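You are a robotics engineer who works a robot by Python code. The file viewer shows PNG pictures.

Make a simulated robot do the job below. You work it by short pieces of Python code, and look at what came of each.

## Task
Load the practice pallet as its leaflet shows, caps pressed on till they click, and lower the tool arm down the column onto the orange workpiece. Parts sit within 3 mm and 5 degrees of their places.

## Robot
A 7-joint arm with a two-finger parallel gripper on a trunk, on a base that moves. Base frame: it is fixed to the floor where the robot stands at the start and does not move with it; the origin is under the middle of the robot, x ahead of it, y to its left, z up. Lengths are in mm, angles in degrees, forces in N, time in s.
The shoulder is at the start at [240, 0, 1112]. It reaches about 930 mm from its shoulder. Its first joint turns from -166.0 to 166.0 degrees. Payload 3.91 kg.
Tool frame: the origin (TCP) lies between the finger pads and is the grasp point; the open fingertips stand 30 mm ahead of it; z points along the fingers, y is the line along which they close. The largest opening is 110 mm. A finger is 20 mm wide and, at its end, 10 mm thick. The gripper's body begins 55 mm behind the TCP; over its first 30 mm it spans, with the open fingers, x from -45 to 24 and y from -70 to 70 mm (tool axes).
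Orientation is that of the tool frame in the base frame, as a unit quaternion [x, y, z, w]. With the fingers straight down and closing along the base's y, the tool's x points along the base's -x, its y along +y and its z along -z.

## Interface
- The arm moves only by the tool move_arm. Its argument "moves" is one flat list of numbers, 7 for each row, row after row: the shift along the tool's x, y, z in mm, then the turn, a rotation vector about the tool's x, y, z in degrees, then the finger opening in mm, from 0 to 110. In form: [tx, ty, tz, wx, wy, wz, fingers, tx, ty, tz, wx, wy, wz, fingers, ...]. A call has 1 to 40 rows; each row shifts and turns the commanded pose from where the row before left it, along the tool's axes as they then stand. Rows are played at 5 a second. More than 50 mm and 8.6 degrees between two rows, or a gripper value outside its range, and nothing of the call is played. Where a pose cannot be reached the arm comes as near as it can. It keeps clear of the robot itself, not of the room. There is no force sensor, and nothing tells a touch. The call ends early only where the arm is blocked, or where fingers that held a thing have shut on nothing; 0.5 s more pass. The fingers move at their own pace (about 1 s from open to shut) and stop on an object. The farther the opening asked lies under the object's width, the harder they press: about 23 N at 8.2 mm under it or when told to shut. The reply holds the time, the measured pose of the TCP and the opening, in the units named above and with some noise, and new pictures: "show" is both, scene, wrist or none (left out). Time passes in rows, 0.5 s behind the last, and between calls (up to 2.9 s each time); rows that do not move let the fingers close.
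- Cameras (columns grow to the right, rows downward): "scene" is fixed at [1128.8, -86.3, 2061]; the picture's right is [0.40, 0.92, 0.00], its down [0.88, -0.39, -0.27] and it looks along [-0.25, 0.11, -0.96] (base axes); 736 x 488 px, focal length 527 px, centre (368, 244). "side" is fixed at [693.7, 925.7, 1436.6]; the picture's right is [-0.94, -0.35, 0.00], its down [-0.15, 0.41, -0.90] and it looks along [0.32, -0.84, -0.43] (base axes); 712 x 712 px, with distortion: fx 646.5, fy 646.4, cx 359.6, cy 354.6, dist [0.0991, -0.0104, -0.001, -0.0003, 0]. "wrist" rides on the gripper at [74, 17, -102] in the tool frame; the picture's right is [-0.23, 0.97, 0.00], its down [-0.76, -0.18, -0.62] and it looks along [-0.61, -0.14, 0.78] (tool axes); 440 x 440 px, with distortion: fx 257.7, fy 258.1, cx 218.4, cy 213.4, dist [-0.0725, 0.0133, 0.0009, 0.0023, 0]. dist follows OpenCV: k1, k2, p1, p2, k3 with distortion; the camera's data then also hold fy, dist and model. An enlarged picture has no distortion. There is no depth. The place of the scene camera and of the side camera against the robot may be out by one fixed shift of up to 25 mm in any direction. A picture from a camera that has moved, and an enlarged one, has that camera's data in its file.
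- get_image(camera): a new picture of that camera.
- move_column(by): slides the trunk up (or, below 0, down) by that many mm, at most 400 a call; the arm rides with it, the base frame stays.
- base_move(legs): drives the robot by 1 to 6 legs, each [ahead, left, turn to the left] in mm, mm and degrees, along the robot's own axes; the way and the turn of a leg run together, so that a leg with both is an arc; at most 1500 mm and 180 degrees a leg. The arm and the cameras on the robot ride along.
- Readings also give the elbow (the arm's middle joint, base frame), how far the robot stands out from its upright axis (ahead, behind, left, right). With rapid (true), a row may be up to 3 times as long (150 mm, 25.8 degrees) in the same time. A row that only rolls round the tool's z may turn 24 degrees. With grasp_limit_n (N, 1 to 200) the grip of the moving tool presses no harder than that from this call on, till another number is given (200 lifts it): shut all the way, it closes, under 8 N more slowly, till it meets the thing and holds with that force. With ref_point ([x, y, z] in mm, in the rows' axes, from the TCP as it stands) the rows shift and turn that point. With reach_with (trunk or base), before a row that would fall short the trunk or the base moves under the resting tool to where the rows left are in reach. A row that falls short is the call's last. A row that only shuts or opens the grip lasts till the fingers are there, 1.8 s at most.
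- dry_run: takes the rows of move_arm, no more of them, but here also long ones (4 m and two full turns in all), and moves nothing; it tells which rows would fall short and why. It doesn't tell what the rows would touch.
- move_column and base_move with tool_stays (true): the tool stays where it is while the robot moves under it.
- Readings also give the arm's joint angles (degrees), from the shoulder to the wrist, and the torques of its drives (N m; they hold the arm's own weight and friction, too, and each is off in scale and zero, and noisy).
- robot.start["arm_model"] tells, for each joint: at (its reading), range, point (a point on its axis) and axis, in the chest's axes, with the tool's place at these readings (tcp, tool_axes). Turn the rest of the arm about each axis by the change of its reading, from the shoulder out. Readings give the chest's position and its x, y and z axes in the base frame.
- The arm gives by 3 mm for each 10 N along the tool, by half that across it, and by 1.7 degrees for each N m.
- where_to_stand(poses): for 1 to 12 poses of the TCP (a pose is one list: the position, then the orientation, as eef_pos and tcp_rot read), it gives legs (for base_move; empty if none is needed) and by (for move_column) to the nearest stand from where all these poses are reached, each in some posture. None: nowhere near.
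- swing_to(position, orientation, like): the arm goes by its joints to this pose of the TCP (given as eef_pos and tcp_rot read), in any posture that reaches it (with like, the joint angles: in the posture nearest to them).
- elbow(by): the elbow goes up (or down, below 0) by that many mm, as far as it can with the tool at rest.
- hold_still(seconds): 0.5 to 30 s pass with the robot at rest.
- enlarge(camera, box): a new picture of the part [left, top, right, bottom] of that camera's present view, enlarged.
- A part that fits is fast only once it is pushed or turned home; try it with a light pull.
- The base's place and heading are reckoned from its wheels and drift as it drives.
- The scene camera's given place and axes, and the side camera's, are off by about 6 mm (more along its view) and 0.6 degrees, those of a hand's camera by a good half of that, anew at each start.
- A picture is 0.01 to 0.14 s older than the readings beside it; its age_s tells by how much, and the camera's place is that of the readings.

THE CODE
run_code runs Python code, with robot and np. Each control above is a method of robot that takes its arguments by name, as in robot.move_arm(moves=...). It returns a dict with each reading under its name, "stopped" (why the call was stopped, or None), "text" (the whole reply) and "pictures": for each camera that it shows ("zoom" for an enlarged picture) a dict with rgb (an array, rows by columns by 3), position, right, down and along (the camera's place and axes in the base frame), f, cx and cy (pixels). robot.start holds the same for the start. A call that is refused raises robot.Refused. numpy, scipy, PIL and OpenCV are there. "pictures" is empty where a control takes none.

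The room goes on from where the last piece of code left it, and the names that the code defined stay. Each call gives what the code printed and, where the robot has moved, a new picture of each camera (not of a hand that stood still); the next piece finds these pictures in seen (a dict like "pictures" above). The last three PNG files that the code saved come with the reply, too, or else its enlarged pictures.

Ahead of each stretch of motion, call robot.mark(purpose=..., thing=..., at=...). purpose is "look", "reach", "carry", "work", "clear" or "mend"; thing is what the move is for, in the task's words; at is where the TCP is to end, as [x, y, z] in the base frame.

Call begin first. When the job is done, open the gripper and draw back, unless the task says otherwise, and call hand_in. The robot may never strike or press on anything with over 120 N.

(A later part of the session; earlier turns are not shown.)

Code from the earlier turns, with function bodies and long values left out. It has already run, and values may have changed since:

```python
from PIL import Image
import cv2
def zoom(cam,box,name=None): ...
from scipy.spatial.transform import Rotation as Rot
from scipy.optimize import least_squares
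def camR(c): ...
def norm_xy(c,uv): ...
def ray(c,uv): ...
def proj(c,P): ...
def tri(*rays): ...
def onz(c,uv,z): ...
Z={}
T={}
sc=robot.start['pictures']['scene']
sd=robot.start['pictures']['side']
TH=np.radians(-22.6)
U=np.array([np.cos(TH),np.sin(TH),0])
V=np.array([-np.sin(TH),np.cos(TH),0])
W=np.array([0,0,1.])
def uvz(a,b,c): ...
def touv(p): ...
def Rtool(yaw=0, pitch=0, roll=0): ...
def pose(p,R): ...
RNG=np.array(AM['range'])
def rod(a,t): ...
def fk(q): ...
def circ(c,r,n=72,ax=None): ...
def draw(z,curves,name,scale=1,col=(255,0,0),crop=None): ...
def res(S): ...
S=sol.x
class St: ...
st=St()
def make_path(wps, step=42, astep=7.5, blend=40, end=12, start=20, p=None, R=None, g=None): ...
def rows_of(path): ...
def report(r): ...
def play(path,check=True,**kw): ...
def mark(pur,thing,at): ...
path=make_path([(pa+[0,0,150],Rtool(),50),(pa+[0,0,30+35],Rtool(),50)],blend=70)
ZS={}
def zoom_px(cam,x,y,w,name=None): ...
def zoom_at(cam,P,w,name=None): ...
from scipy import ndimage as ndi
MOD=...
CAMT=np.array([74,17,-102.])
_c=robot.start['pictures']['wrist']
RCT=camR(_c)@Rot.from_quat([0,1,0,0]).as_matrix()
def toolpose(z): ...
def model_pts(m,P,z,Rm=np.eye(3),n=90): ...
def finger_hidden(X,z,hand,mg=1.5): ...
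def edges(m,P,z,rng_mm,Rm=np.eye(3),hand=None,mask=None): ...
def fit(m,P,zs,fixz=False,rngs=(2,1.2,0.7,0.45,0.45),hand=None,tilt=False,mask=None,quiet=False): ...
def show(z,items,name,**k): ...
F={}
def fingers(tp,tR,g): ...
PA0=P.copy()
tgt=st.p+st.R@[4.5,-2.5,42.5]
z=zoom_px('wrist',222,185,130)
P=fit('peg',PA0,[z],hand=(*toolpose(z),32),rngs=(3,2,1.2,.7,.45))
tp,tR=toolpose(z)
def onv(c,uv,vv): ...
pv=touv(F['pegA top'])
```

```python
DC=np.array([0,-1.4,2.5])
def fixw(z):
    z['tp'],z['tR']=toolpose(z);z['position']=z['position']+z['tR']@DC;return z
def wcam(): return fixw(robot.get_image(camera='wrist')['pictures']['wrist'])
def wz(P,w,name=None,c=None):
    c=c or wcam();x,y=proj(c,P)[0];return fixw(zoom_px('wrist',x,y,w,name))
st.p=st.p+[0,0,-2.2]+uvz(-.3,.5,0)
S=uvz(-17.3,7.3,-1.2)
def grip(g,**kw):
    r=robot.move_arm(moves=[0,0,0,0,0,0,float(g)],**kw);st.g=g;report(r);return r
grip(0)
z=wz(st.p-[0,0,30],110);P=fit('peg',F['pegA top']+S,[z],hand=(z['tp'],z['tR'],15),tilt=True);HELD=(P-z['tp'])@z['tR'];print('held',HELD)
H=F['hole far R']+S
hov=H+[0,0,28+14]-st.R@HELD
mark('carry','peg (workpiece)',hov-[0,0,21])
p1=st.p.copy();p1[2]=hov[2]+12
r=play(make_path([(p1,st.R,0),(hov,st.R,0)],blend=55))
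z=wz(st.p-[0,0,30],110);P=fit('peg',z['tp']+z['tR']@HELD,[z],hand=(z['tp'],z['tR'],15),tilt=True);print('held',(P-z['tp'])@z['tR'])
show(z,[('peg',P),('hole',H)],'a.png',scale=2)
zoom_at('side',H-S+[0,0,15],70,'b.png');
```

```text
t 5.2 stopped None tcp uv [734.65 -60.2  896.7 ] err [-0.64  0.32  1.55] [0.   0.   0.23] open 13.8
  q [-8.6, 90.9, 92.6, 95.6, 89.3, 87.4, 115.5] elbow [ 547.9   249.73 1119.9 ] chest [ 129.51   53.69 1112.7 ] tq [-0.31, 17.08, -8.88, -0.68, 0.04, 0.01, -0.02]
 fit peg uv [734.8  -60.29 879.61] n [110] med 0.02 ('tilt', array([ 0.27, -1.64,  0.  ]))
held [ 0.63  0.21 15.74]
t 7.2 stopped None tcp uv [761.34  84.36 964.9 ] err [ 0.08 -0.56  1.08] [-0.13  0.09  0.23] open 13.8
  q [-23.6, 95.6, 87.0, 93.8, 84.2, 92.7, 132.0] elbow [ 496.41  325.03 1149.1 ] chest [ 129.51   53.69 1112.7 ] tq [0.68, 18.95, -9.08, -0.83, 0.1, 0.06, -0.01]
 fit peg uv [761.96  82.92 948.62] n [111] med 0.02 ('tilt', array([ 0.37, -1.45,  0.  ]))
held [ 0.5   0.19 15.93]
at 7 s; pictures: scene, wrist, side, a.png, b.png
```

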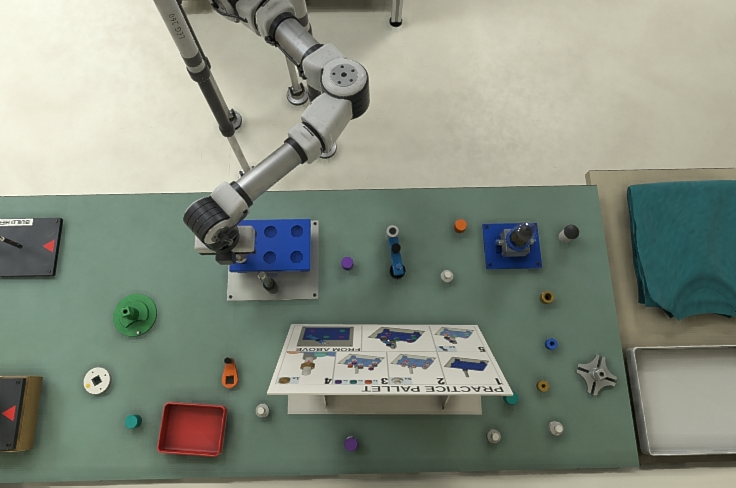

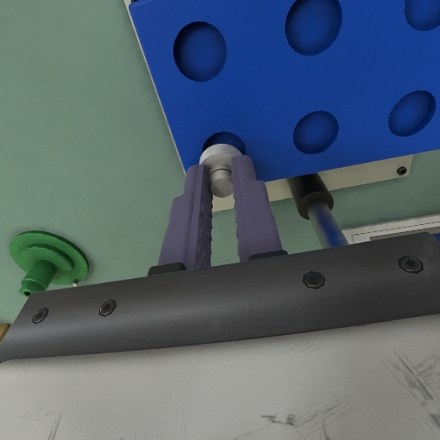

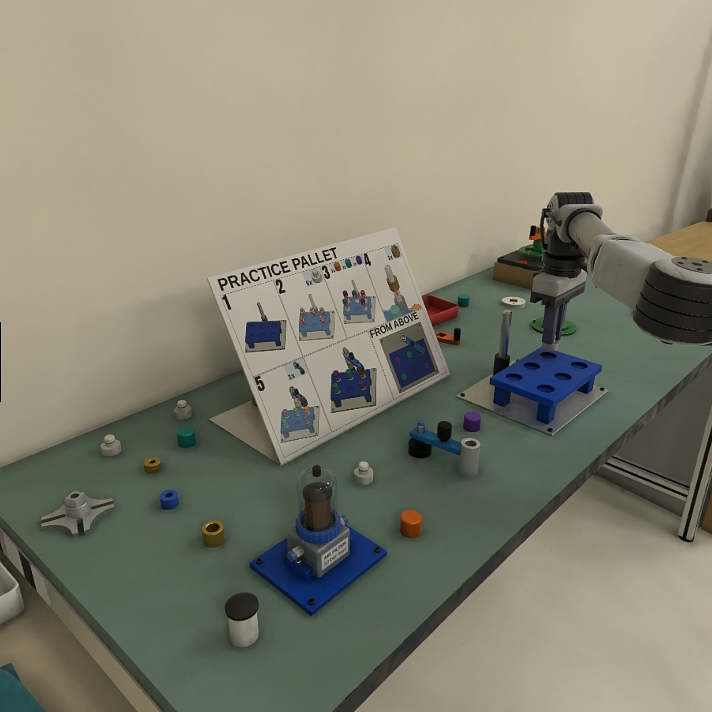

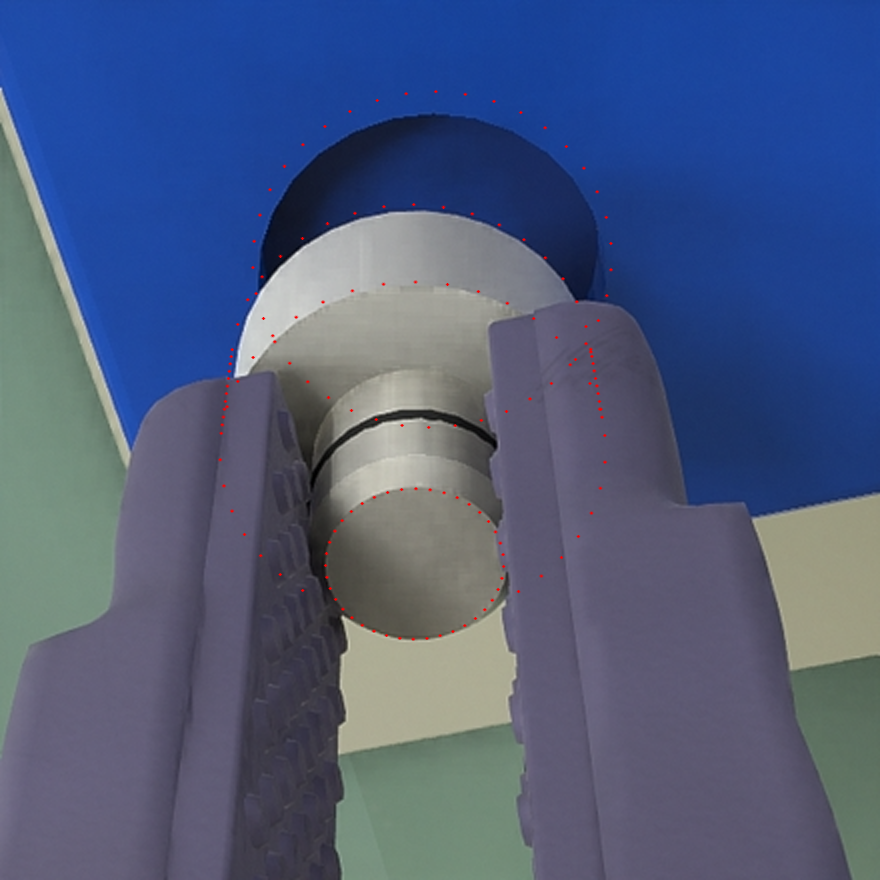

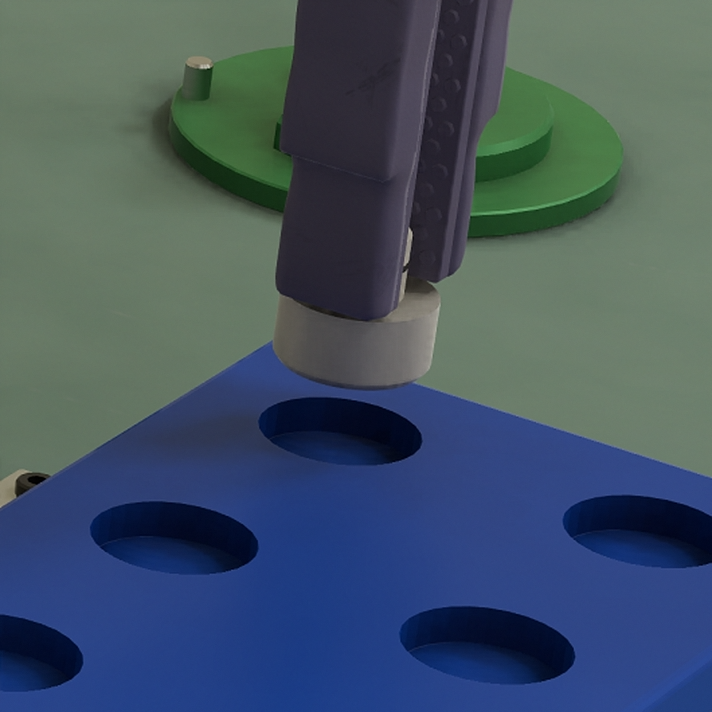

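```python
def setpeg(rt,hs,rb,hb,rs=7.5):
    MOD['peg']=dict(prof=[(0,rt),(-1.5,rs),(-hs,rs),(-hs-.001,rb),(-hb,rb),(-hb-1,rb-1)],circ=[(0,rt),(-hs-.001,rb),(-hb,rb)],lines=[(-hs,-hb,rb)])
def shapefit(m,P,zs,hand=None):
    # free radius and height for each circle
    P=fit(m,P,zs,hand=hand,quiet=True);E=[edges(m,P,z,0.7,hand=hand) for z in zs];cs=MOD[m]['circ']
    def f(x):
        out=[]
        for z,(X,e,n,k) in zip(zs,E):
            Y=X.copy();r=np.hypot(X[:,0],X[:,1]);w=np.zeros(len(X))
            for i,(dz,rr) in enumerate(cs):
                s=(abs(X[:,2]-dz)<1e-4)&(abs(r-rr)<1e-3);Y[s,:2]*=1+x[3+min(i,1)]/rr;w[s]=1
                if i: Y[s,2]+=x[4+i]
            out.append(((proj(z,Y+P+x[:3])-e)*n).sum(1)*k*w)
        return np.concatenate(out+[x*0.01]+([[x[4]*100]] if len(zs)==1 else []))
    x=least_squares(f,np.zeros(7),loss='cauchy',f_scale=.1).x
    print(m,touv(P+x[:3]),[(round(dz+(x[4+i] if i else 0),2),round(rr+x[3+min(i,1)],2)) for i,(dz,rr) in enumerate(cs)])
for k in ['pegB top','pegC top','pegD top']: shapefit('peg',F[k],ZS[k])
for k in ['orange top','purple1 top']: shapefit('cap',F[k],ZS[k])
for k in ['hole near L','hole far M']: shapefit('hole',F[k],ZS[k])
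shapefit('peg',PA0,[Z['hA_w']]);shapefit('peg',uvz(735.83,-60.21,880.47),[Z['gA_w']])
```

```text
peg [819.37 542.35 880.32] [(0, np.float64(6.2)), (np.float64(-14.12), np.float64(14.09)), (np.float64(-26.99), np.float64(14.09))]
peg [1170.65  621.11  880.82] [(0, np.float64(6.2)), (np.float64(-14.2), np.float64(14.1)), (np.float64(-26.83), np.float64(14.1))]
peg [1157.42  757.07  880.79] [(0, np.float64(6.18)), (np.float64(-14.23), np.float64(14.09)), (np.float64(-26.88), np.float64(14.09))]
cap [698.71 581.1  876.07] [(0, np.float64(12.87)), (np.float64(-1.57), np.float64(14.05)), (np.float64(-23.83), np.float64(14.05))]
cap [784.61 311.86 875.79] [(0, np.float64(12.88)), (np.float64(-1.46), np.float64(14.06)), (np.float64(-23.92), np.float64(14.06))]
hole [717.28 198.89 907.82] [(0, np.float64(14.64))]
hole [777.67 138.43 907.48] [(0, np.float64(14.65))]
peg [735.13 -59.15 879.57] [(0, np.float64(6.16)), (np.float64(-13.94), np.float64(14.0)), (np.float64(-26.44), np.float64(14.0))]
peg [735.82 -60.18 880.35] [(0, np.float64(6.2)), (np.float64(-14.03), np.float64(14.0)), (np.float64(-26.47), np.float64(14.0))]
at 7 s; pictures: none, as the robot has not moved
```

```python
setpeg(6.18,14,14,26.5);MOD['hole']['circ']=[(0,14.55)]
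MOD['cap']=dict(prof=[(0,12.8),(-1.2,14),(-24,14)],circ=[(0,12.8),(-1.2,14),(-23.5,14)],lines=[(-1.2,-23.5,14)])
HK=[k for k in T if k.startswith('hole')]
C0=np.mean([F[k] for k in HK],0);SCL=1/1.0075
# world: metric frame fixed to the room, about the pallet's centre
def c2w(p): return C0+(np.array(p)-C0)*SCL
Wd={k:c2w(F.get(k,T[k])) for k in T}
for k in HK:
    Wd[k]=C0+uvz(30 if 'far' in k else -30,{'R':-60,'M':0,'L':60}[k[-1]],0);print(k,touv(Wd[k]-c2w(F[k])))
class Reg: pass
reg=Reg();reg.R=np.eye(3);reg.t=S.copy()
def w2r(p): return (np.array(p)-C0)@reg.R.T+C0+reg.t
def r2w(p): return (np.array(p)-C0-reg.t)@reg.R+C0
def fz(cam,P,w,name=None):
    z=zoom_at(cam,C0+(r2w(P)-C0)/SCL,w,name);z['position']=w2r(c2w(z['position']))
    for a in('right','down','along'): z[a]=reg.R@z[a]
    return z
def cyl_hidden(X,z,cyls):
    C=np.array(z['position']);h=np.zeros(len(X),bool);d=C-X;d/=np.linalg.norm(d,axis=1)[:,None]
    for s in np.arange(0,150,1.):
        q=X+s*d
        for P,r,ht in cyls: h|=(np.hypot(q[:,0]-P[0],q[:,1]-P[1])<r)&(q[:,2]<P[2]+1)&(q[:,2]>P[2]-ht-1)
    return h
def register(items,g,cyls=[],rngs=(4,3,2,1.2,.7,.5,.5),rot=1.0,name=None):
    c=wcam();zs=[];its=[]
    for m,P in items:
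        x,y=proj(c,w2r(P)-[0,0,0 if m=='hole' else 12])[0]
        if 10<x<430 and 10<y<270: zs.append(wz(w2r(P)-[0,0,0 if m=='hole' else 12],110,c=c));its.append((m,P))
    hand=(c['tp'],c['tR'],g);acc=np.zeros(3)
    for rg in rngs:
        E=[]
        for (m,P),z in zip(its,zs):
            oc=cyls+[(w2r(Q),15,26) for mm,Q in items if mm!='hole' and Q is not P]
            E.append(edges(m,w2r(P),z,rg,hand=hand,mask=lambda a,X:~cyl_hidden(X+w2r(P),z,oc)))
        cc=w2r(C0)
        def f(x):
            Rx=Rot.from_rotvec(x[3:],degrees=True).as_matrix()
            return np.concatenate([((proj(z,(X+w2r(P)-cc)@Rx.T+cc+x[:3])-e)*n).sum(1)*k for (m,P),z,(X,e,n,k) in zip(its,zs,E) if len(X)]+[x[:3]*.02,(x[3:]+acc)*rot*np.array([.3,.3,.05])])
        so=least_squares(f,np.zeros(6),loss='cauchy',f_scale=max(rg/4,.1));acc+=so.x[3:]
        reg.R=Rot.from_rotvec(so.x[3:],degrees=True).as_matrix()@reg.R;reg.t=reg.t+so.x[:3]
    print(' reg t',touv(reg.t),'rot',touv(Rot.from_matrix(reg.R).as_rotvec(degrees=True)),'n',[len(e[0]) for e in E],'med %.2f'%np.median(abs(so.fun)))
    if name: show(fixw(zoom_px('wrist',220,220,440)),[(m,w2r(P)) for m,P in its],name,scale=2)
    return c
c=register([('hole',Wd[k]) for k in HK],15,cyls=[(P,15.5,28)],name='a.png')
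z=wz(P-[0,0,12],100);zs=fz('side',P-[0,0,25],60);hand=(c['tp'],c['tR'],15)
P1=fit('peg',P,[z],hand=hand);P2=fit('peg',P1,[z,zs],hand=hand);P3=fit('peg',P2,[z,zs],hand=hand,tilt=True)
H=w2r(Wd['hole far R']);print('hole',touv(H),'d',touv(H-P2),'held',(P2-c['tp'])@c['tR'],'tool err',touv(c['tp']-st.p))
show(z,[('peg',P2),('hole',H)],'b.png',scale=2);show(zs,[('peg',P2),('hole',H)],'c.png');
```

```text
hole far R [0.02 0.14 0.24]
hole far M [ 0.   -0.13  0.01]
hole far L [ 0.05 -0.2  -0.18]
hole near R [0.   0.27 0.18]
hole near M [-0.04 -0.01 -0.  ]
hole near L [-0.03 -0.07 -0.25]
 reg t [-15.66   6.29  -2.05] rot [-0.12 -0.    0.16] n [40, 90, 90, 90, 69] med 0.04
 fit peg uv [762.88  82.88 947.19] n [107] med 0.04 
 fit peg uv [763.85  82.61 945.48] n [104, 67] med 0.11 
 fit peg uv [763.85  82.58 945.47] n [103, 66] med 0.06 ('tilt', array([0.76, 0.57, 0.  ]))
hole [762.25  84.81 905.6 ] d [ -1.6    2.21 -39.88] held [-1.39 -0.14 19.06] tool err [ 1.22 -2.21  0.73]
at 7 s; pictures: a.png, b.png, c.png
```

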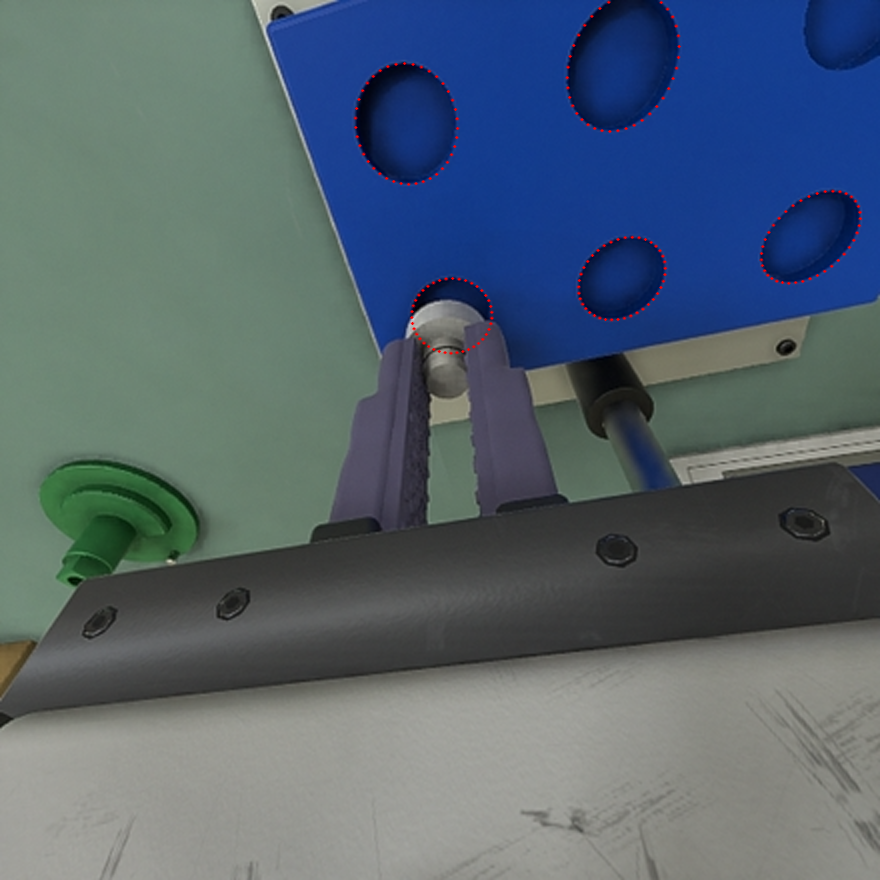

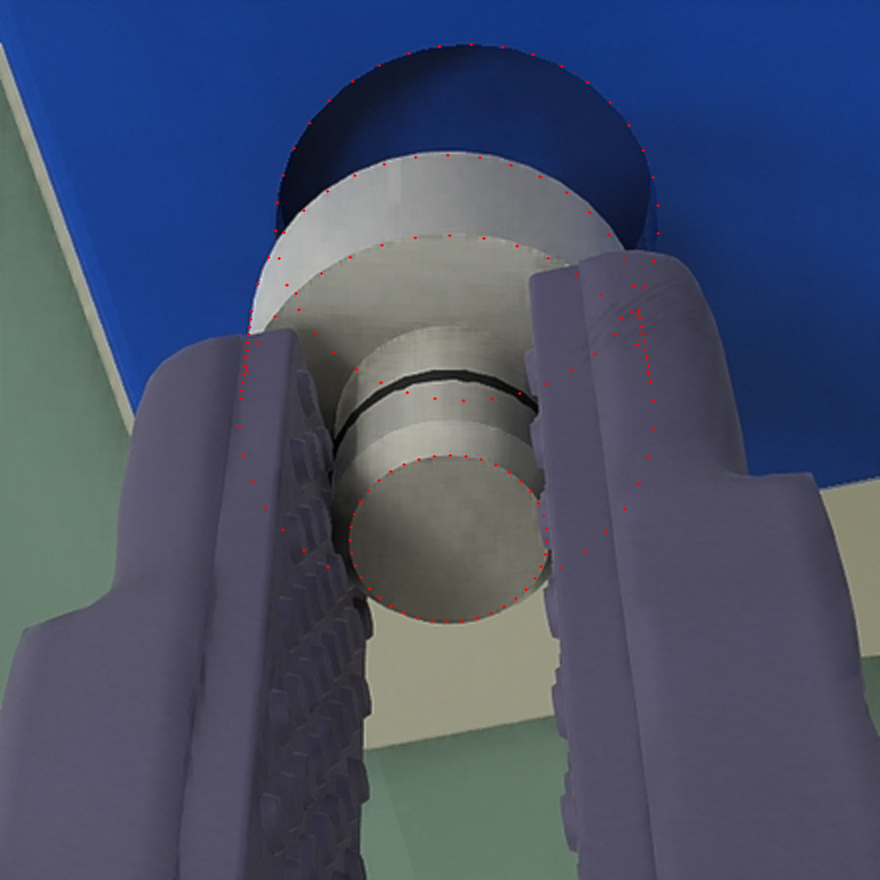

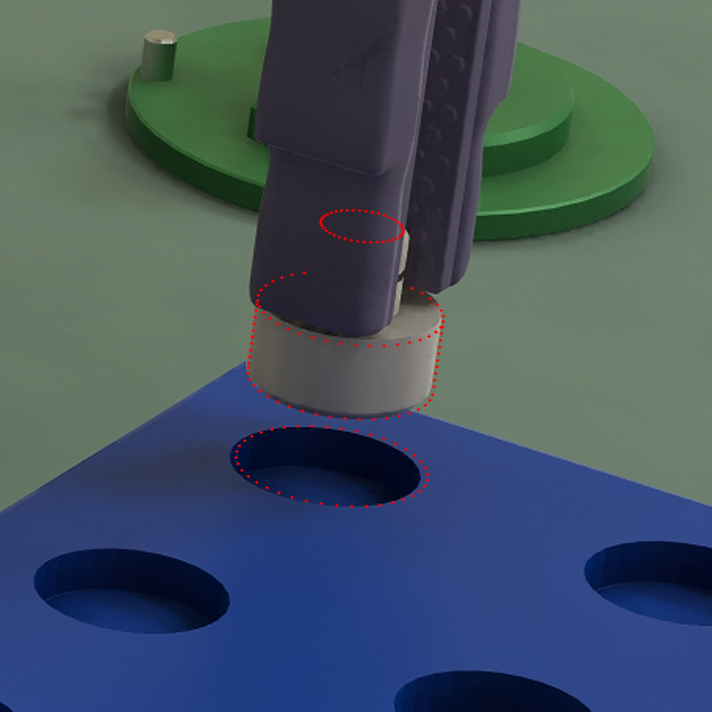

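```python
CT={'side':np.zeros(3),'scene':np.zeros(3)}
def toW(z,cam):
    z=dict(z);z['position']=c2w(z['position'])+CT[cam];return z
for ci,cam in enumerate(['scene','side']):
    for rg in (1.5,1,.6,.5):
        zs_=[toW(ZS[k][ci],cam) for k in HK];E=[edges('hole',Wd[k],z_,rg) for k,z_ in zip(HK,zs_)]
        dv=C0-zs_[0]['position'];dv/=np.linalg.norm(dv)
        so=least_squares(lambda x:np.concatenate([((proj(z_,X+Wd[k]-x)-e)*n).sum(1)*kk for k,z_,(X,e,n,kk) in zip(HK,zs_,E)]+[[x@dv*.3]]),np.zeros(3),loss='cauchy',f_scale=rg/4)
        CT[cam]=CT[cam]+so.x
    print(cam,touv(CT[cam]),np.median(abs(so.fun)))
def fz(cam,P,w,name=None):
    z=zoom_at(cam,C0+(r2w(P)-C0)/SCL,w,name);z['position']=w2r(c2w(z['position'])+CT[cam])
    for a in('right','down','along'): z[a]=reg.R@z[a]
    return z
zs=fz('side',P-[0,0,25],60);P2=fit('peg',P1,[z,zs],hand=hand);d=H-P2;print('d',touv(d));HELD=(P2-c['tp'])@c['tR'];print(HELD)
def go(d,g=None,n=None,**kw):
    d=np.array(d,float);n=n or max(1,int(np.ceil(np.linalg.norm(d)/7)));g=st.g if g is None else g
    return play([(st.p+d*(i+1)/n,st.R,g) for i in range(n)],**kw)
go(d+[0,0,28+3])
def locate_held(m,g,name=None,side=True,tilt=False):
    c=wcam();P=c['tp']+c['tR']@HELD;zs=[wz(P-[0,0,12],100,c=c)]+([fz('side',P-[0,0,20],60)] if side else [])
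    P=fit(m,P,zs,hand=(c['tp'],c['tR'],g),tilt=tilt);print(' held',(P-c['tp'])@c['tR'],'tool err',touv(c['tp']-st.p))
    return P,zs,c
c=wcam();register([('hole',Wd[k]) for k in HK],15,cyls=[(c['tp']+c['tR']@HELD,15.5,28)],rngs=(2,1.2,.7,.5))
P,zs,c=locate_held('peg',15);H=w2r(Wd['hole far R']);print('d',touv(H-P))
show(zs[0],[('peg',P),('hole',H)],'b.png');show(zs[1],[('peg',P),('hole',H)],'c.png');
```

```text
scene [ 0.14 -0.03 -0.77] 0.05885138357240232
side [-2.85  4.34  2.59] 0.054019780559594
 fit peg uv [763.16  82.85 946.76] n [105, 77] med 0.06 
d [ -0.91   1.97 -41.16]
[-0.71  0.11 17.79]
t 8.2 stopped None tcp uv [760.87  85.24 955.6 ] err [ 0.51 -1.64  1.94] [ 0.13 -0.09  0.  ] open 13.8
  q [-24.1, 94.9, 87.7, 94.5, 84.9, 92.0, 131.8] elbow [ 492.54  328.61 1147.3 ] chest [ 129.51   53.69 1112.7 ] tq [-0.46, 17.94, -9.71, -0.45, 0.03, 0.13, -0.05]
 reg t [-17.19   6.27  -1.83] rot [-0.04 -0.05  0.27] n [0, 90, 79, 90, 75] med 0.04
 fit peg uv [759.9   84.48 936.85] n [104, 75] med 0.06 
 held [-0.93  0.02 18.24] tool err [-1.37 -2.49  1.43]
d [  0.93   0.37 -31.1 ]
at 8 s; pictures: scene, wrist, side, b.png, c.png
```

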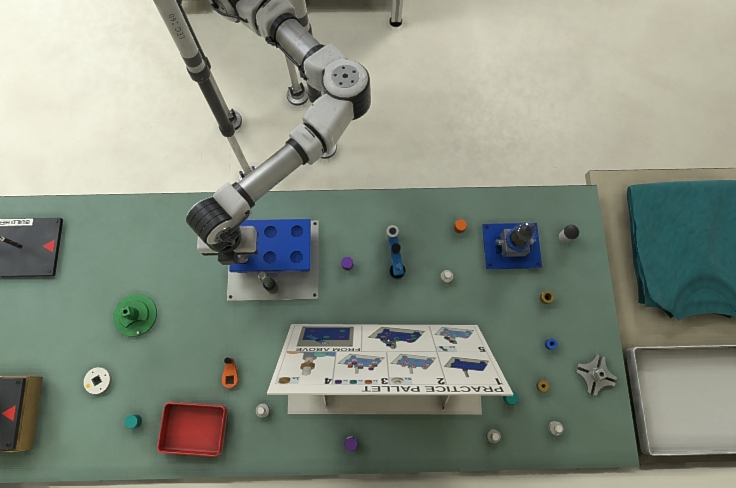

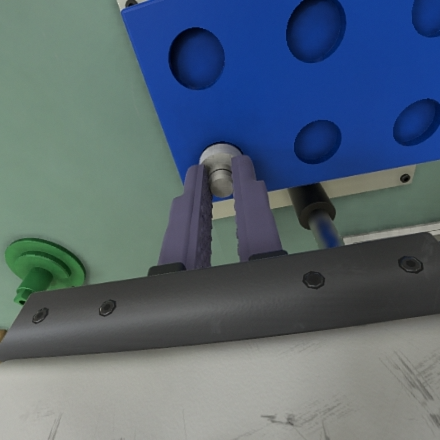

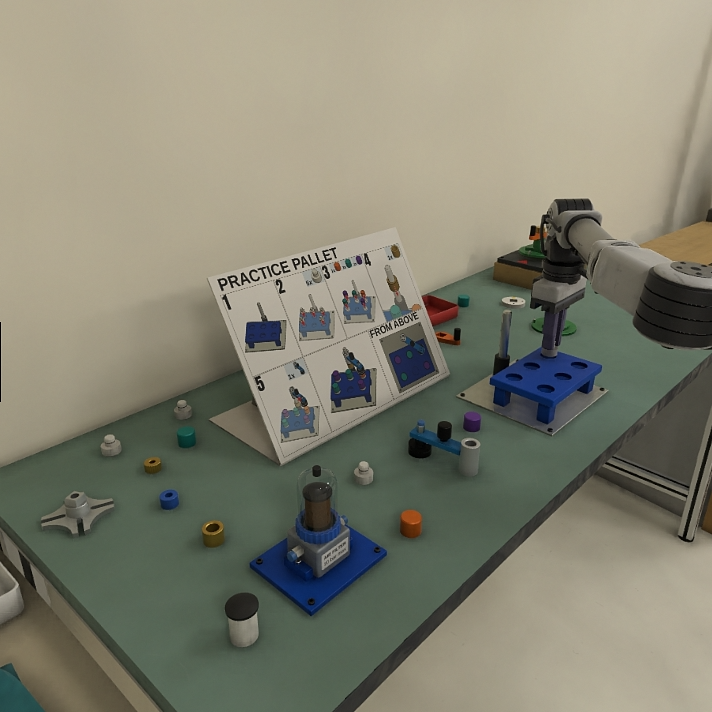

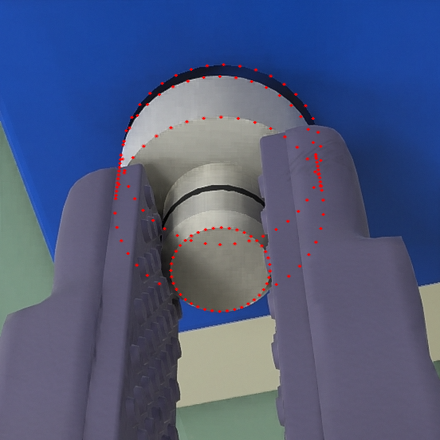

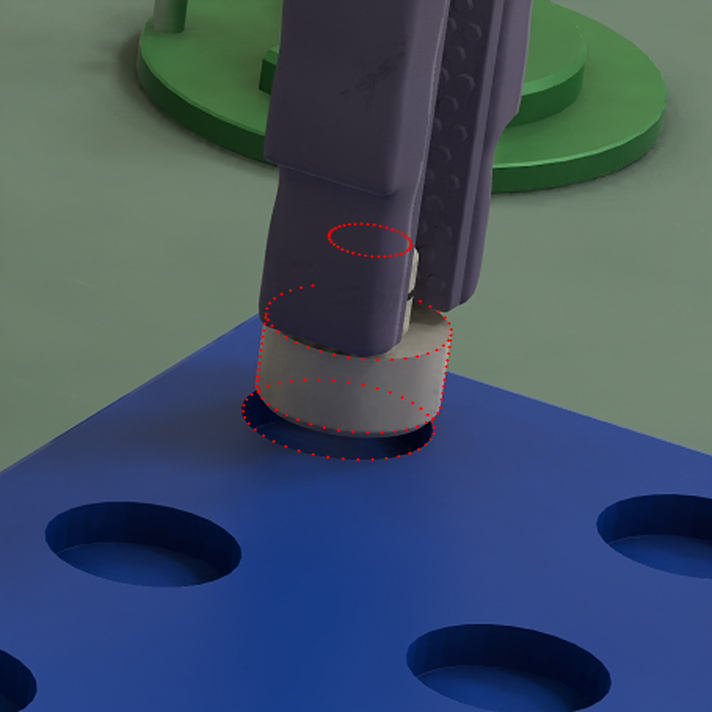

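```python
d=H-P;dxy=d*[1,1,0]
play([(st.p+dxy+[0,0,-2],st.R,0),(st.p+dxy+[0,0,-6],st.R,0),(st.p+dxy+[0,0,-10.3],st.R,0)])
c=wcam();register([('hole',Wd[k]) for k in HK],15,cyls=[(c['tp']+c['tR']@HELD,15.5,28)],rngs=(2,1.2,.7,.5))
P,zs,c=locate_held('peg',15);H=w2r(Wd['hole far R']);print('d',touv(H-P))
show(zs[0],[('peg',P),('hole',H)],'b.png');show(zs[1],[('peg',P),('hole',H)],'c.png');
```

```text
t 9.1 stopped None tcp uv [760.88  86.01 945.1 ] err [-0.41 -1.25  1.74] [0.11 0.02 0.23] open 13.8
  q [-23.9, 94.1, 88.5, 94.3, 85.8, 91.2, 131.9] elbow [ 493.57  329.26 1142.6 ] chest [ 129.51   53.69 1112.8 ] tq [0.18, 18.16, -9.16, -0.75, 0.04, -0.1, -0.04]
 reg t [-15.51   7.4   -2.05] rot [ 0.08 -0.04  0.11] n [0, 90, 59, 89, 69] med 0.03
 fit peg uv [762.85  85.58 926.37] n [77, 28] med 0.05 
 held [-0.89 -0.02 18.08] tool err [ 0.67 -1.72  1.09]
d [ -0.5    0.31 -20.97]
at 9 s; pictures: scene, wrist, side, b.png, c.png
```

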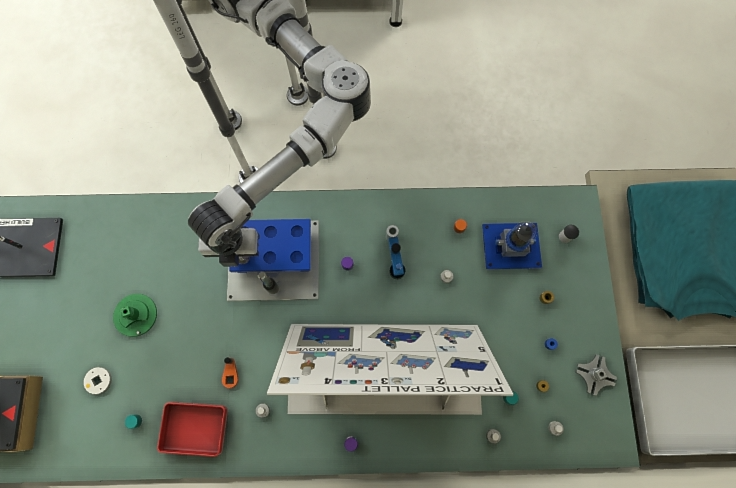

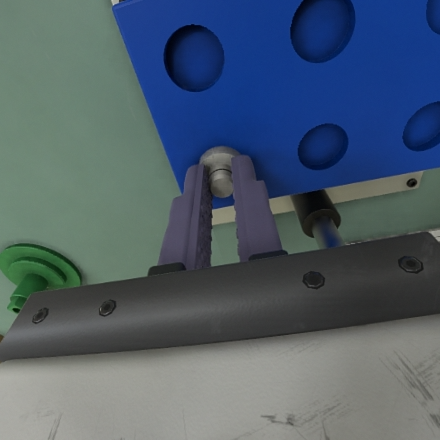

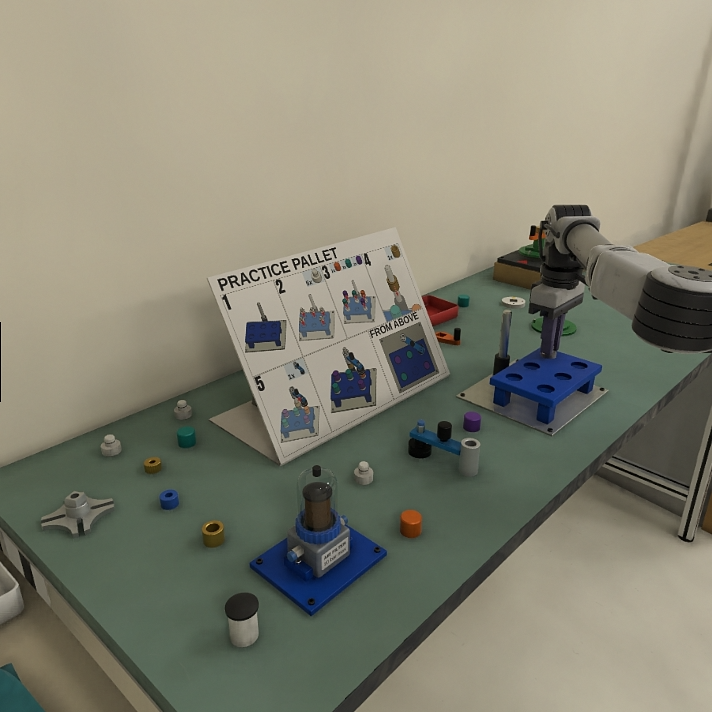

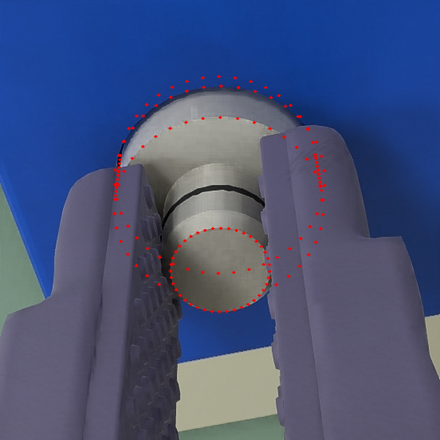

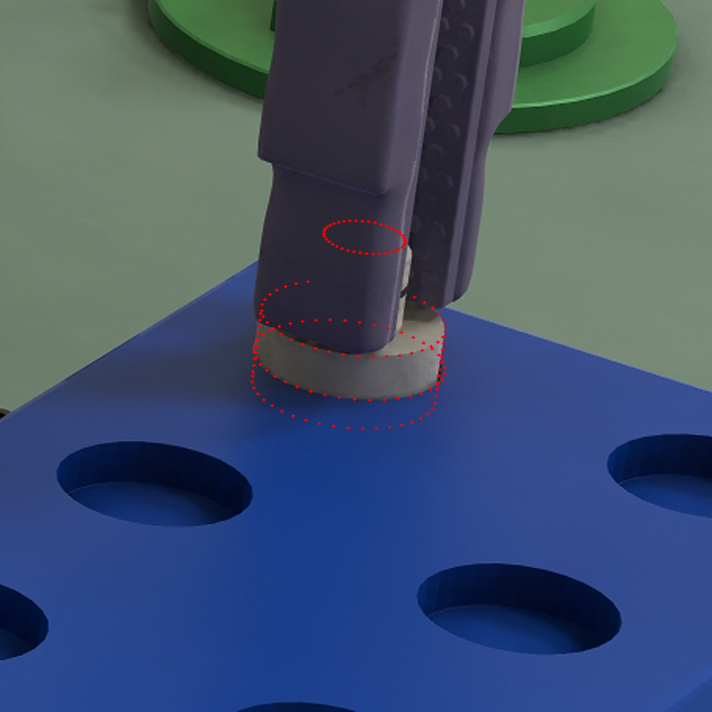

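```python
MUV=np.array([U,V,W]).T
def box(c,h,R=np.eye(3)): return (c2w(uvz(*c)),np.array(h,float),MUV@R)
def box2(u0,u1,v0,v1,z1,z0=851): return box([(u0+u1)/2,(v0+v1)/2,(z0+z1)/2],[(u1-u0)/2,(v1-v0)/2,(z1-z0)/2])
a,b,cc,dd=[touv(T[k]) for k in['leaf top L','leaf top R','leaf bot L','leaf bot R']]
e1=(a-b+cc-dd)/2;e2=(a-cc+b-dd)/2;l1,l2=np.linalg.norm(e1),np.linalg.norm(e2);e1/=l1;e2-=e1*(e1@e2);e2/=np.linalg.norm(e2)
for nm,zz,uv,h in [('tray',Z['c4'],(228,218),885),('tray',Z['c4'],(445,232),885),('tray',Z['c4'],(420,405),885),('tray',Z['c4'],(203,388),885),('crank',Z['c4'],(446,71),885),('crank',Z['c4'],(453,167),860),('foot R',Z['c5'],(196,219),855),('gusset',Z['c5'],(354,198),855),('gusset',Z['c3'],(12,310),855)]:
    print(nm,touv(onz(zz,uv,h)))
print('filter top',touv(tri(ray(Z['c2'],(528,96)),ray(sd,(317,467)))[0]),'bottle',touv(tri(ray(Z['c2'],(674,106)),ray(sd,(241,604)))[0]),'green',touv(tri(ray(sc,(126,312)),ray(sd,(556,305)))[0]))
OB={'leaf':box((a+b+cc+dd)/4,[l1/2,l2/2,3],np.array([e1,e2,np.cross(e1,e2)]).T),'wall':box2(1245,1400,-1500,1500,2500,0),
 'tray':box2(1080,1205,-85,60,890),'crank':box2(985,1060,35,75,890),'filter':box2(700,790,660,745,1000),'filterb':box2(695,805,630,765,865),'bottle':box2(705,750,800,850,905),
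 'green':box2(850,940,-220,-130,905),'star':box2(1000,1095,810,910,885),'column':box2(830,847,131,148,999),'pallet':box2(690,808,48,230,940),'sample':box2(1010,1190,-600,-350,975),
 'gus1':box2(930,1108,275,283,950),'gus2':box2(930,1112,510,522,950),'table':box2(595,1243,-900,927,851,820)}
def sdist(X,r,skip=()):
    Xw=r2w(X);out={}
    for k,(c_,h,R) in OB.items():
        if k in skip: continue
        q=np.abs((Xw-c_)@R)-h;out[k]=np.linalg.norm(np.maximum(q,0),axis=1)+np.minimum(q.max(1),0)-r
    return out
HP=np.array([[x,y,z_] for x in(-24,0,24) for y in np.linspace(-70,70,7) for z_ in(-55,-80,-106)]+[[-45,y,z_] for y in(-22,0,22) for z_ in(-62,-85,-112)]+[[0,0,z_] for z_ in(-120,-140,-160,-180)],float)
HR=np.r_[np.zeros(len(HP)-4),[36,36,36,36]]
def body(q,ch):
    p,R,P,A=fk(q);X=[p+HP@R.T];r=[HR];nm=['hand']*len(HP)
    def seg(a,b,n,rr,name): X.append(np.linspace(a,b,n));r.append(np.full(n,rr));nm.extend([name]*n)
    def cyl(c_,ax,rad,hw,name):
        e=np.cross(ax,[.3,.5,.81]);e/=np.linalg.norm(e);f=np.cross(ax,e);t=np.linspace(0,2*np.pi,12,endpoint=False)
        for s in(-hw,0,hw): X.append(c_+s*ax+rad*(np.outer(np.cos(t),e)+np.outer(np.sin(t),f)));r.append(np.full(12,2.));nm.extend([name]*12)
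    cyl(P[5],A[5],40,42,'wrist');seg(P[5]-48*A[5],P[5]+48*A[5],2,12,'wrist');seg(P[5],P[5]-80*A[4],4,48,'wrist');seg(P[5]-80*A[4],P[4],9,33,'fore');seg(P[4],P[3],5,55,'fore');seg(P[5],P[3],14,33,'fore')
    cyl(P[3],A[3],56,56,'elbow');seg(P[3],P[1],12,55,'upper')
    return np.vstack(X)@ch[1].T+ch[0],np.concatenate(r),nm
def clear(q,ch,skip=(),full=False):
    X,r,nm=body(q,ch);D=sdist(X,r,skip)
    L=sorted([(round(float(d.min())),k,nm[d.argmin()]) for k,d in D.items()]);return L[:3] if full else L[0]
def chest_now(r=None):
    r=r or st.last;return np.array(r['chest position']),Rot.from_euler('z',r['robot x, y, heading'][2],degrees=True).as_matrix()
def chest_at(u_,v_,h=0,z_=1112.7):
    R=Rot.from_euler('z',TH+np.radians(h)).as_matrix();return uvz(u_,v_,z_)-R@[100,0,0],R   # by the shoulder's place
def jac(q):
    p,R,P,A=fk(q);return p,R,np.vstack([np.cross(A,p-P).T/1000,A.T*.3])
def ik(q,p,R,ch,it=30,null=None):
    q=np.array(q,float);pl=ch[1].T@(p-ch[0]);Rl=ch[1].T@R
    for i in range(it):
        a,B,J=jac(q);e=np.r_[(pl-a)/1000,Rot.from_matrix(Rl@B.T).as_rotvec()*.3]
        if np.linalg.norm(e)<2e-4: break
        dq=np.degrees(J.T@np.linalg.solve(J@J.T+1e-5*np.eye(6),e))
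        at=((q>=RNG[:,1])&(dq>0))|((q<=RNG[:,0])&(dq<0))
        if at.any(): J[:,at]=0;dq=np.degrees(J.T@np.linalg.solve(J@J.T+1e-5*np.eye(6),e))
        q=np.clip(q+dq*min(1,20/abs(dq).max()),RNG[:,0],RNG[:,1])
    return q,np.linalg.norm(e)*1000
ch=chest_now();q=np.array(robot.start['joint angles'])
for p_,R_,g_ in path: q,e=ik(q,p_,R_,ch)
print(q,e,'was',[-8.5, 93.9, 89.2, 94.4, 86.1, 90.6, 116.5])
q=np.array([-8.6, 90.9, 92.6, 95.6, 89.3, 87.4, 115.5])
for p_ in np.linspace(tgt,hov,10): q,e=ik(q,p_,st.R,ch)
print(q,'was',[-23.6, 95.6, 87.0, 93.8, 84.2, 92.7, 132.0])
X,r_,nm=body(st.last['joint angles'],ch);print(clear(st.last['joint angles'],ch,full=True))
def drawbody(z,name):
    X,r_,nm=body(st.last['joint angles'],chest_now());im=z['rgb'].copy()
    for x,rr,uv in zip(X,r_,proj(z,X)): cv2.circle(im,(int(uv[0]),int(uv[1])),max(1,int(rr*z['f']/((x-z['position'])@z['along']))),(255,0,0),1)
    Image.fromarray(im).save(name)
drawbody(fz('scene',uvz(600,200,1130),400),'a.png');drawbody(fz('side',uvz(680,150,1080),230),'b.png')
```

```text
tray [1087.2   -80.13  885.  ]
tray [1098.04   53.23  885.  ]
tray [1196.59   43.5   885.  ]
tray [1184.51  -86.84  885.  ]
crank [1001.64   48.79  885.  ]
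crank [1059.41   49.81  860.  ]
foot R [1116.44  178.39  855.  ]
gusset [1107.38  262.98  855.  ]
gusset [1112.92  516.87  855.  ]
filter top [747.29 700.21 991.91] bottle [727.44 831.91 895.97] green [ 895.46 -173.19  905.44]
[ -7.35  83.64  79.38  94.46  95.62 101.01 116.74] 0.12888624718435873 was [-8.5, 93.9, 89.2, 94.4, 86.1, 90.6, 116.5]
[-23.78  95.56  87.07  94.03  84.25  92.51 132.18] was [-23.6, 95.6, 87.0, 93.8, 84.2, 92.7, 132.0]
[(28, 'column', 'hand'), (61, 'pallet', 'hand'), (150, 'table', 'hand')]
at 9 s; pictures: a.png, b.png
```

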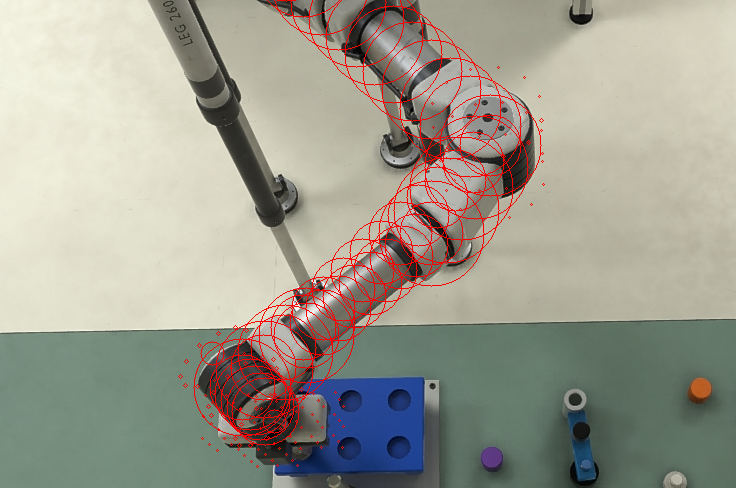

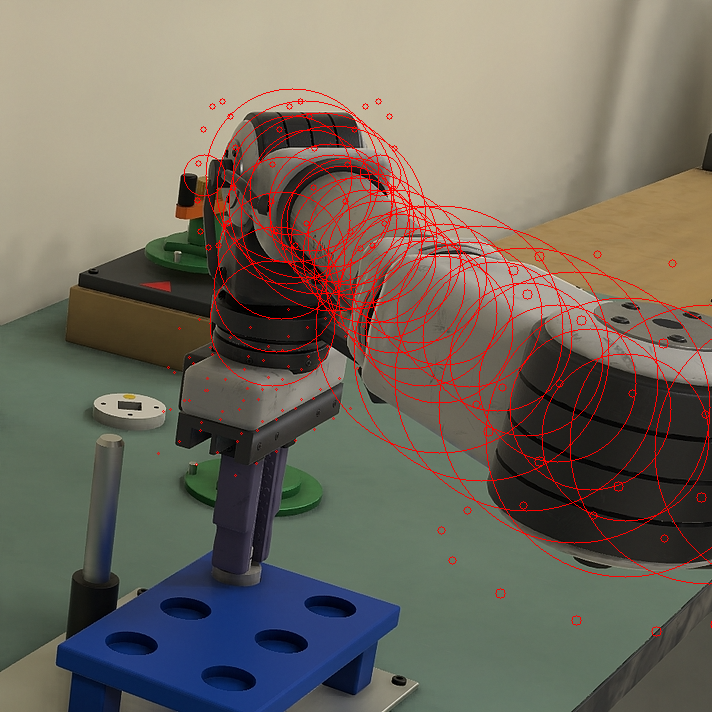

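```python
OB['gus1']=box2(930,1108,258,268,950)
SH=np.array([100,0,0.]);LL=361.7;AO=np.degrees(np.arctan2(35.3,360))
def swivel(q):
    p,R,P,A=fk(q);n=P[5]-SH;n/=np.linalg.norm(n);up=W-n*n[2];up/=np.linalg.norm(up);lf=np.cross(up,n);e=np.cross(n,A[3])
    return np.degrees(np.arctan2(e@lf,e@up))   # 0 up, 90 left, -90 right
def Rz(a): return rod([0,0,1.],np.radians(a))
def Ry(a): return rod([0,1.,0],np.radians(a))
def iks(p,R,ch,sw,flip=1):
    pl=ch[1].T@(p-ch[0]);Rl=ch[1].T@R;w=pl-205*Rl[:,2]-SH;D=np.linalg.norm(w)
    if D>721 or D<272: return None
    n=w/D;up=W-n*n[2];up/=np.linalg.norm(up);lf=np.cross(up,n);e=np.cos(np.radians(sw))*up+np.sin(np.radians(sw))*lf
    h=np.degrees(np.arccos(D/2/LL));ax=np.cross(e,n);a=np.radians(h+AO);d=np.cos(a)*n+np.sin(a)*e
    q1=-np.degrees(np.arctan2(d[1],d[0]));q2=np.degrees(np.arccos(-d[2]));R2=Rz(-q1)@Ry(-q2);al=R2.T@ax
    q3=np.degrees(np.arctan2(-al[0],-al[1]));q4=2*h+2*AO
    M=(R2@Rz(-q3)@Ry(-q4)).T@Rl@np.diag([-1,1,-1.])
    b=-flip*np.arccos(np.clip(M[2,2],-1,1));s=np.sign(np.sin(b))
    return np.array([q1,q2,q3,q4,-np.degrees(np.arctan2(s*M[1,2],s*M[0,2])),-np.degrees(b),-np.degrees(np.arctan2(s*M[2,1],-s*M[2,0]))])
def marg(q): return -99 if q is None else min((q-RNG[:,0]).min(),(RNG[:,1]-q).min())
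for q in [robot.start['joint angles'],[-8.5, 93.9, 89.2, 94.4, 86.1, 90.6, 116.5],[-8.6, 90.9, 92.6, 95.6, 89.3, 87.4, 115.5],st.last['joint angles']]: print(swivel(q))
print(iks(st.p,st.R,chest_now(),swivel(st.last['joint angles'])),st.last['joint angles'])
def gpose(k,yaw,pit):
    R=Rtool(yaw,pit);P=w2r(Wd[k]);a=np.radians(pit)
    if k.startswith('peg'): tip=P-[0,0,12-10*np.sin(a)];tip=tip+R[:,2]*[1,1,0]*5
    else: tip=P-[0,0,11]+R[:,2]*6
    return tip-30*R[:,2],R
def search(k,stands,yaws,pits,sws,top=6):
    out=[]
    for s_ in stands:
        ch=chest_at(*s_)
        for y in yaws:
            for pt in pits:
                p,R=gpose(k,y,pt)
                for sw in sws:
                    q=iks(p,R,ch,sw)
                    if marg(q)>4: out.append((clear(q,ch,skip=('table',)),s_,y,pt,sw,q.round()))
    out.sort(key=lambda o:-o[0][0]);print(k)
    for o in out[:top]: print('  ',*o)
    return out
for pits in ([0],[20,30],[40],[50]):
    o=search('purple2 top',[(u_,v_,0,1160) for u_ in(500,620) for v_ in(-200,-100,0,100,300,500,650)],[0,30,45,60,75],pits,[-60,-40,40,60,90],top=4)
```

```text
86.3199265598432
87.67933237489004
87.58668144118278
88.00990727158589
[-24.11  94.02  88.58  94.46  85.88  91.1  132.26] [-23.9, 94.1, 88.5, 94.3, 85.8, 91.2, 131.9]
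purple2 top
   (6, 'wall', 'wrist') (620, 100, 0, 1160) 0 0 -60 [  13.  104. -118.   82.  -71.   66. -119.]
   (6, 'wall', 'wrist') (620, 100, 0, 1160) 30 0 -60 [  13.  104. -118.   82.  -71.   66. -149.]
   (5, 'wall', 'wrist') (620, 0, 0, 1160) 0 0 -40 [  -8.  110. -137.   69.  -48.   59. -124.]
   (5, 'wall', 'wrist') (620, 0, 0, 1160) 30 0 -40 [  -8.  110. -137.   69.  -48.   59. -154.]
purple2 top
   (-2, 'wall', 'hand') (620, -200, 0, 1160) 75 20 -60 [ -21.   95. -120.   45.  -59.   53.  164.]
   (-2, 'wall', 'hand') (620, -100, 0, 1160) 75 20 -40 [ -11.  109. -138.   70.  -41.   38.  159.]
   (-2, 'wall', 'hand') (620, 0, 0, 1160) 75 20 -60 [  11.  103. -118.   84.  -68.   44.  168.]
   (-2, 'wall', 'hand') (620, 0, 0, 1160) 75 20 -40 [   3.  114. -136.   84.  -43.   33.  156.]
purple2 top
   (-1, 'gus1', 'hand') (500, -100, 0, 1160) 75 40 -60 [  -5.   91. -121.   44.  -34.   38.  130.]
   (-1, 'gus1', 'hand') (500, -100, 0, 1160) 75 40 -40 [ -10.   97. -140.   44.   -6.   36.  118.]
   (-1, 'gus1', 'hand') (500, 0, 0, 1160) 75 40 -60 [   9.   95. -121.   60.  -34.   35.  126.]
   (-1, 'gus1', 'hand') (500, 0, 0, 1160) 75 40 -40 [   3.  102. -140.   60.   -2.   32.  109.]
purple2 top
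   (-2, 'gus1', 'hand') (500, -200, 0, 1160) 60 50 -60 [ -15.   88. -122.   41.  -47.   19.  157.]
   (-2, 'gus1', 'hand') (500, -200, 0, 1160) 60 50 -40 [ -20.   93. -141.   41.   -9.   16.  137.]
   (-2, 'gus1', 'hand') (500, -100, 0, 1160) 60 50 -60 [   2.   93. -122.   63.  -56.   14.  163.]
   (-2, 'gus1', 'hand') (500, -100, 0, 1160) 60 50 -40 [  -5.  101. -140.   63.    9.    9.  114.]
at 9 s; pictures: none, as the robot has not moved
```

```python
print('strut',touv(onv(Z['c5'],(341,143),263)),touv(onv(Z['c3'],(33,264),517)))
def enh(z,name,gam=0.7):
    im=(255*(z['rgb']/255.)**gam).astype(np.uint8);Image.fromarray(im).save(name)
z1=zoom_px('scene',640,455,130);enh(z1,'a.png')
z2=zoom_px('side',110,420,240);enh(z2,'b.png')
z3=zoom_px('side',600,220,240);enh(z3,'c.png')
```

```text
strut [1078.58  263.    942.09] [1084.67  517.    954.97]
at 9 s; pictures: a.png, b.png, c.png
```

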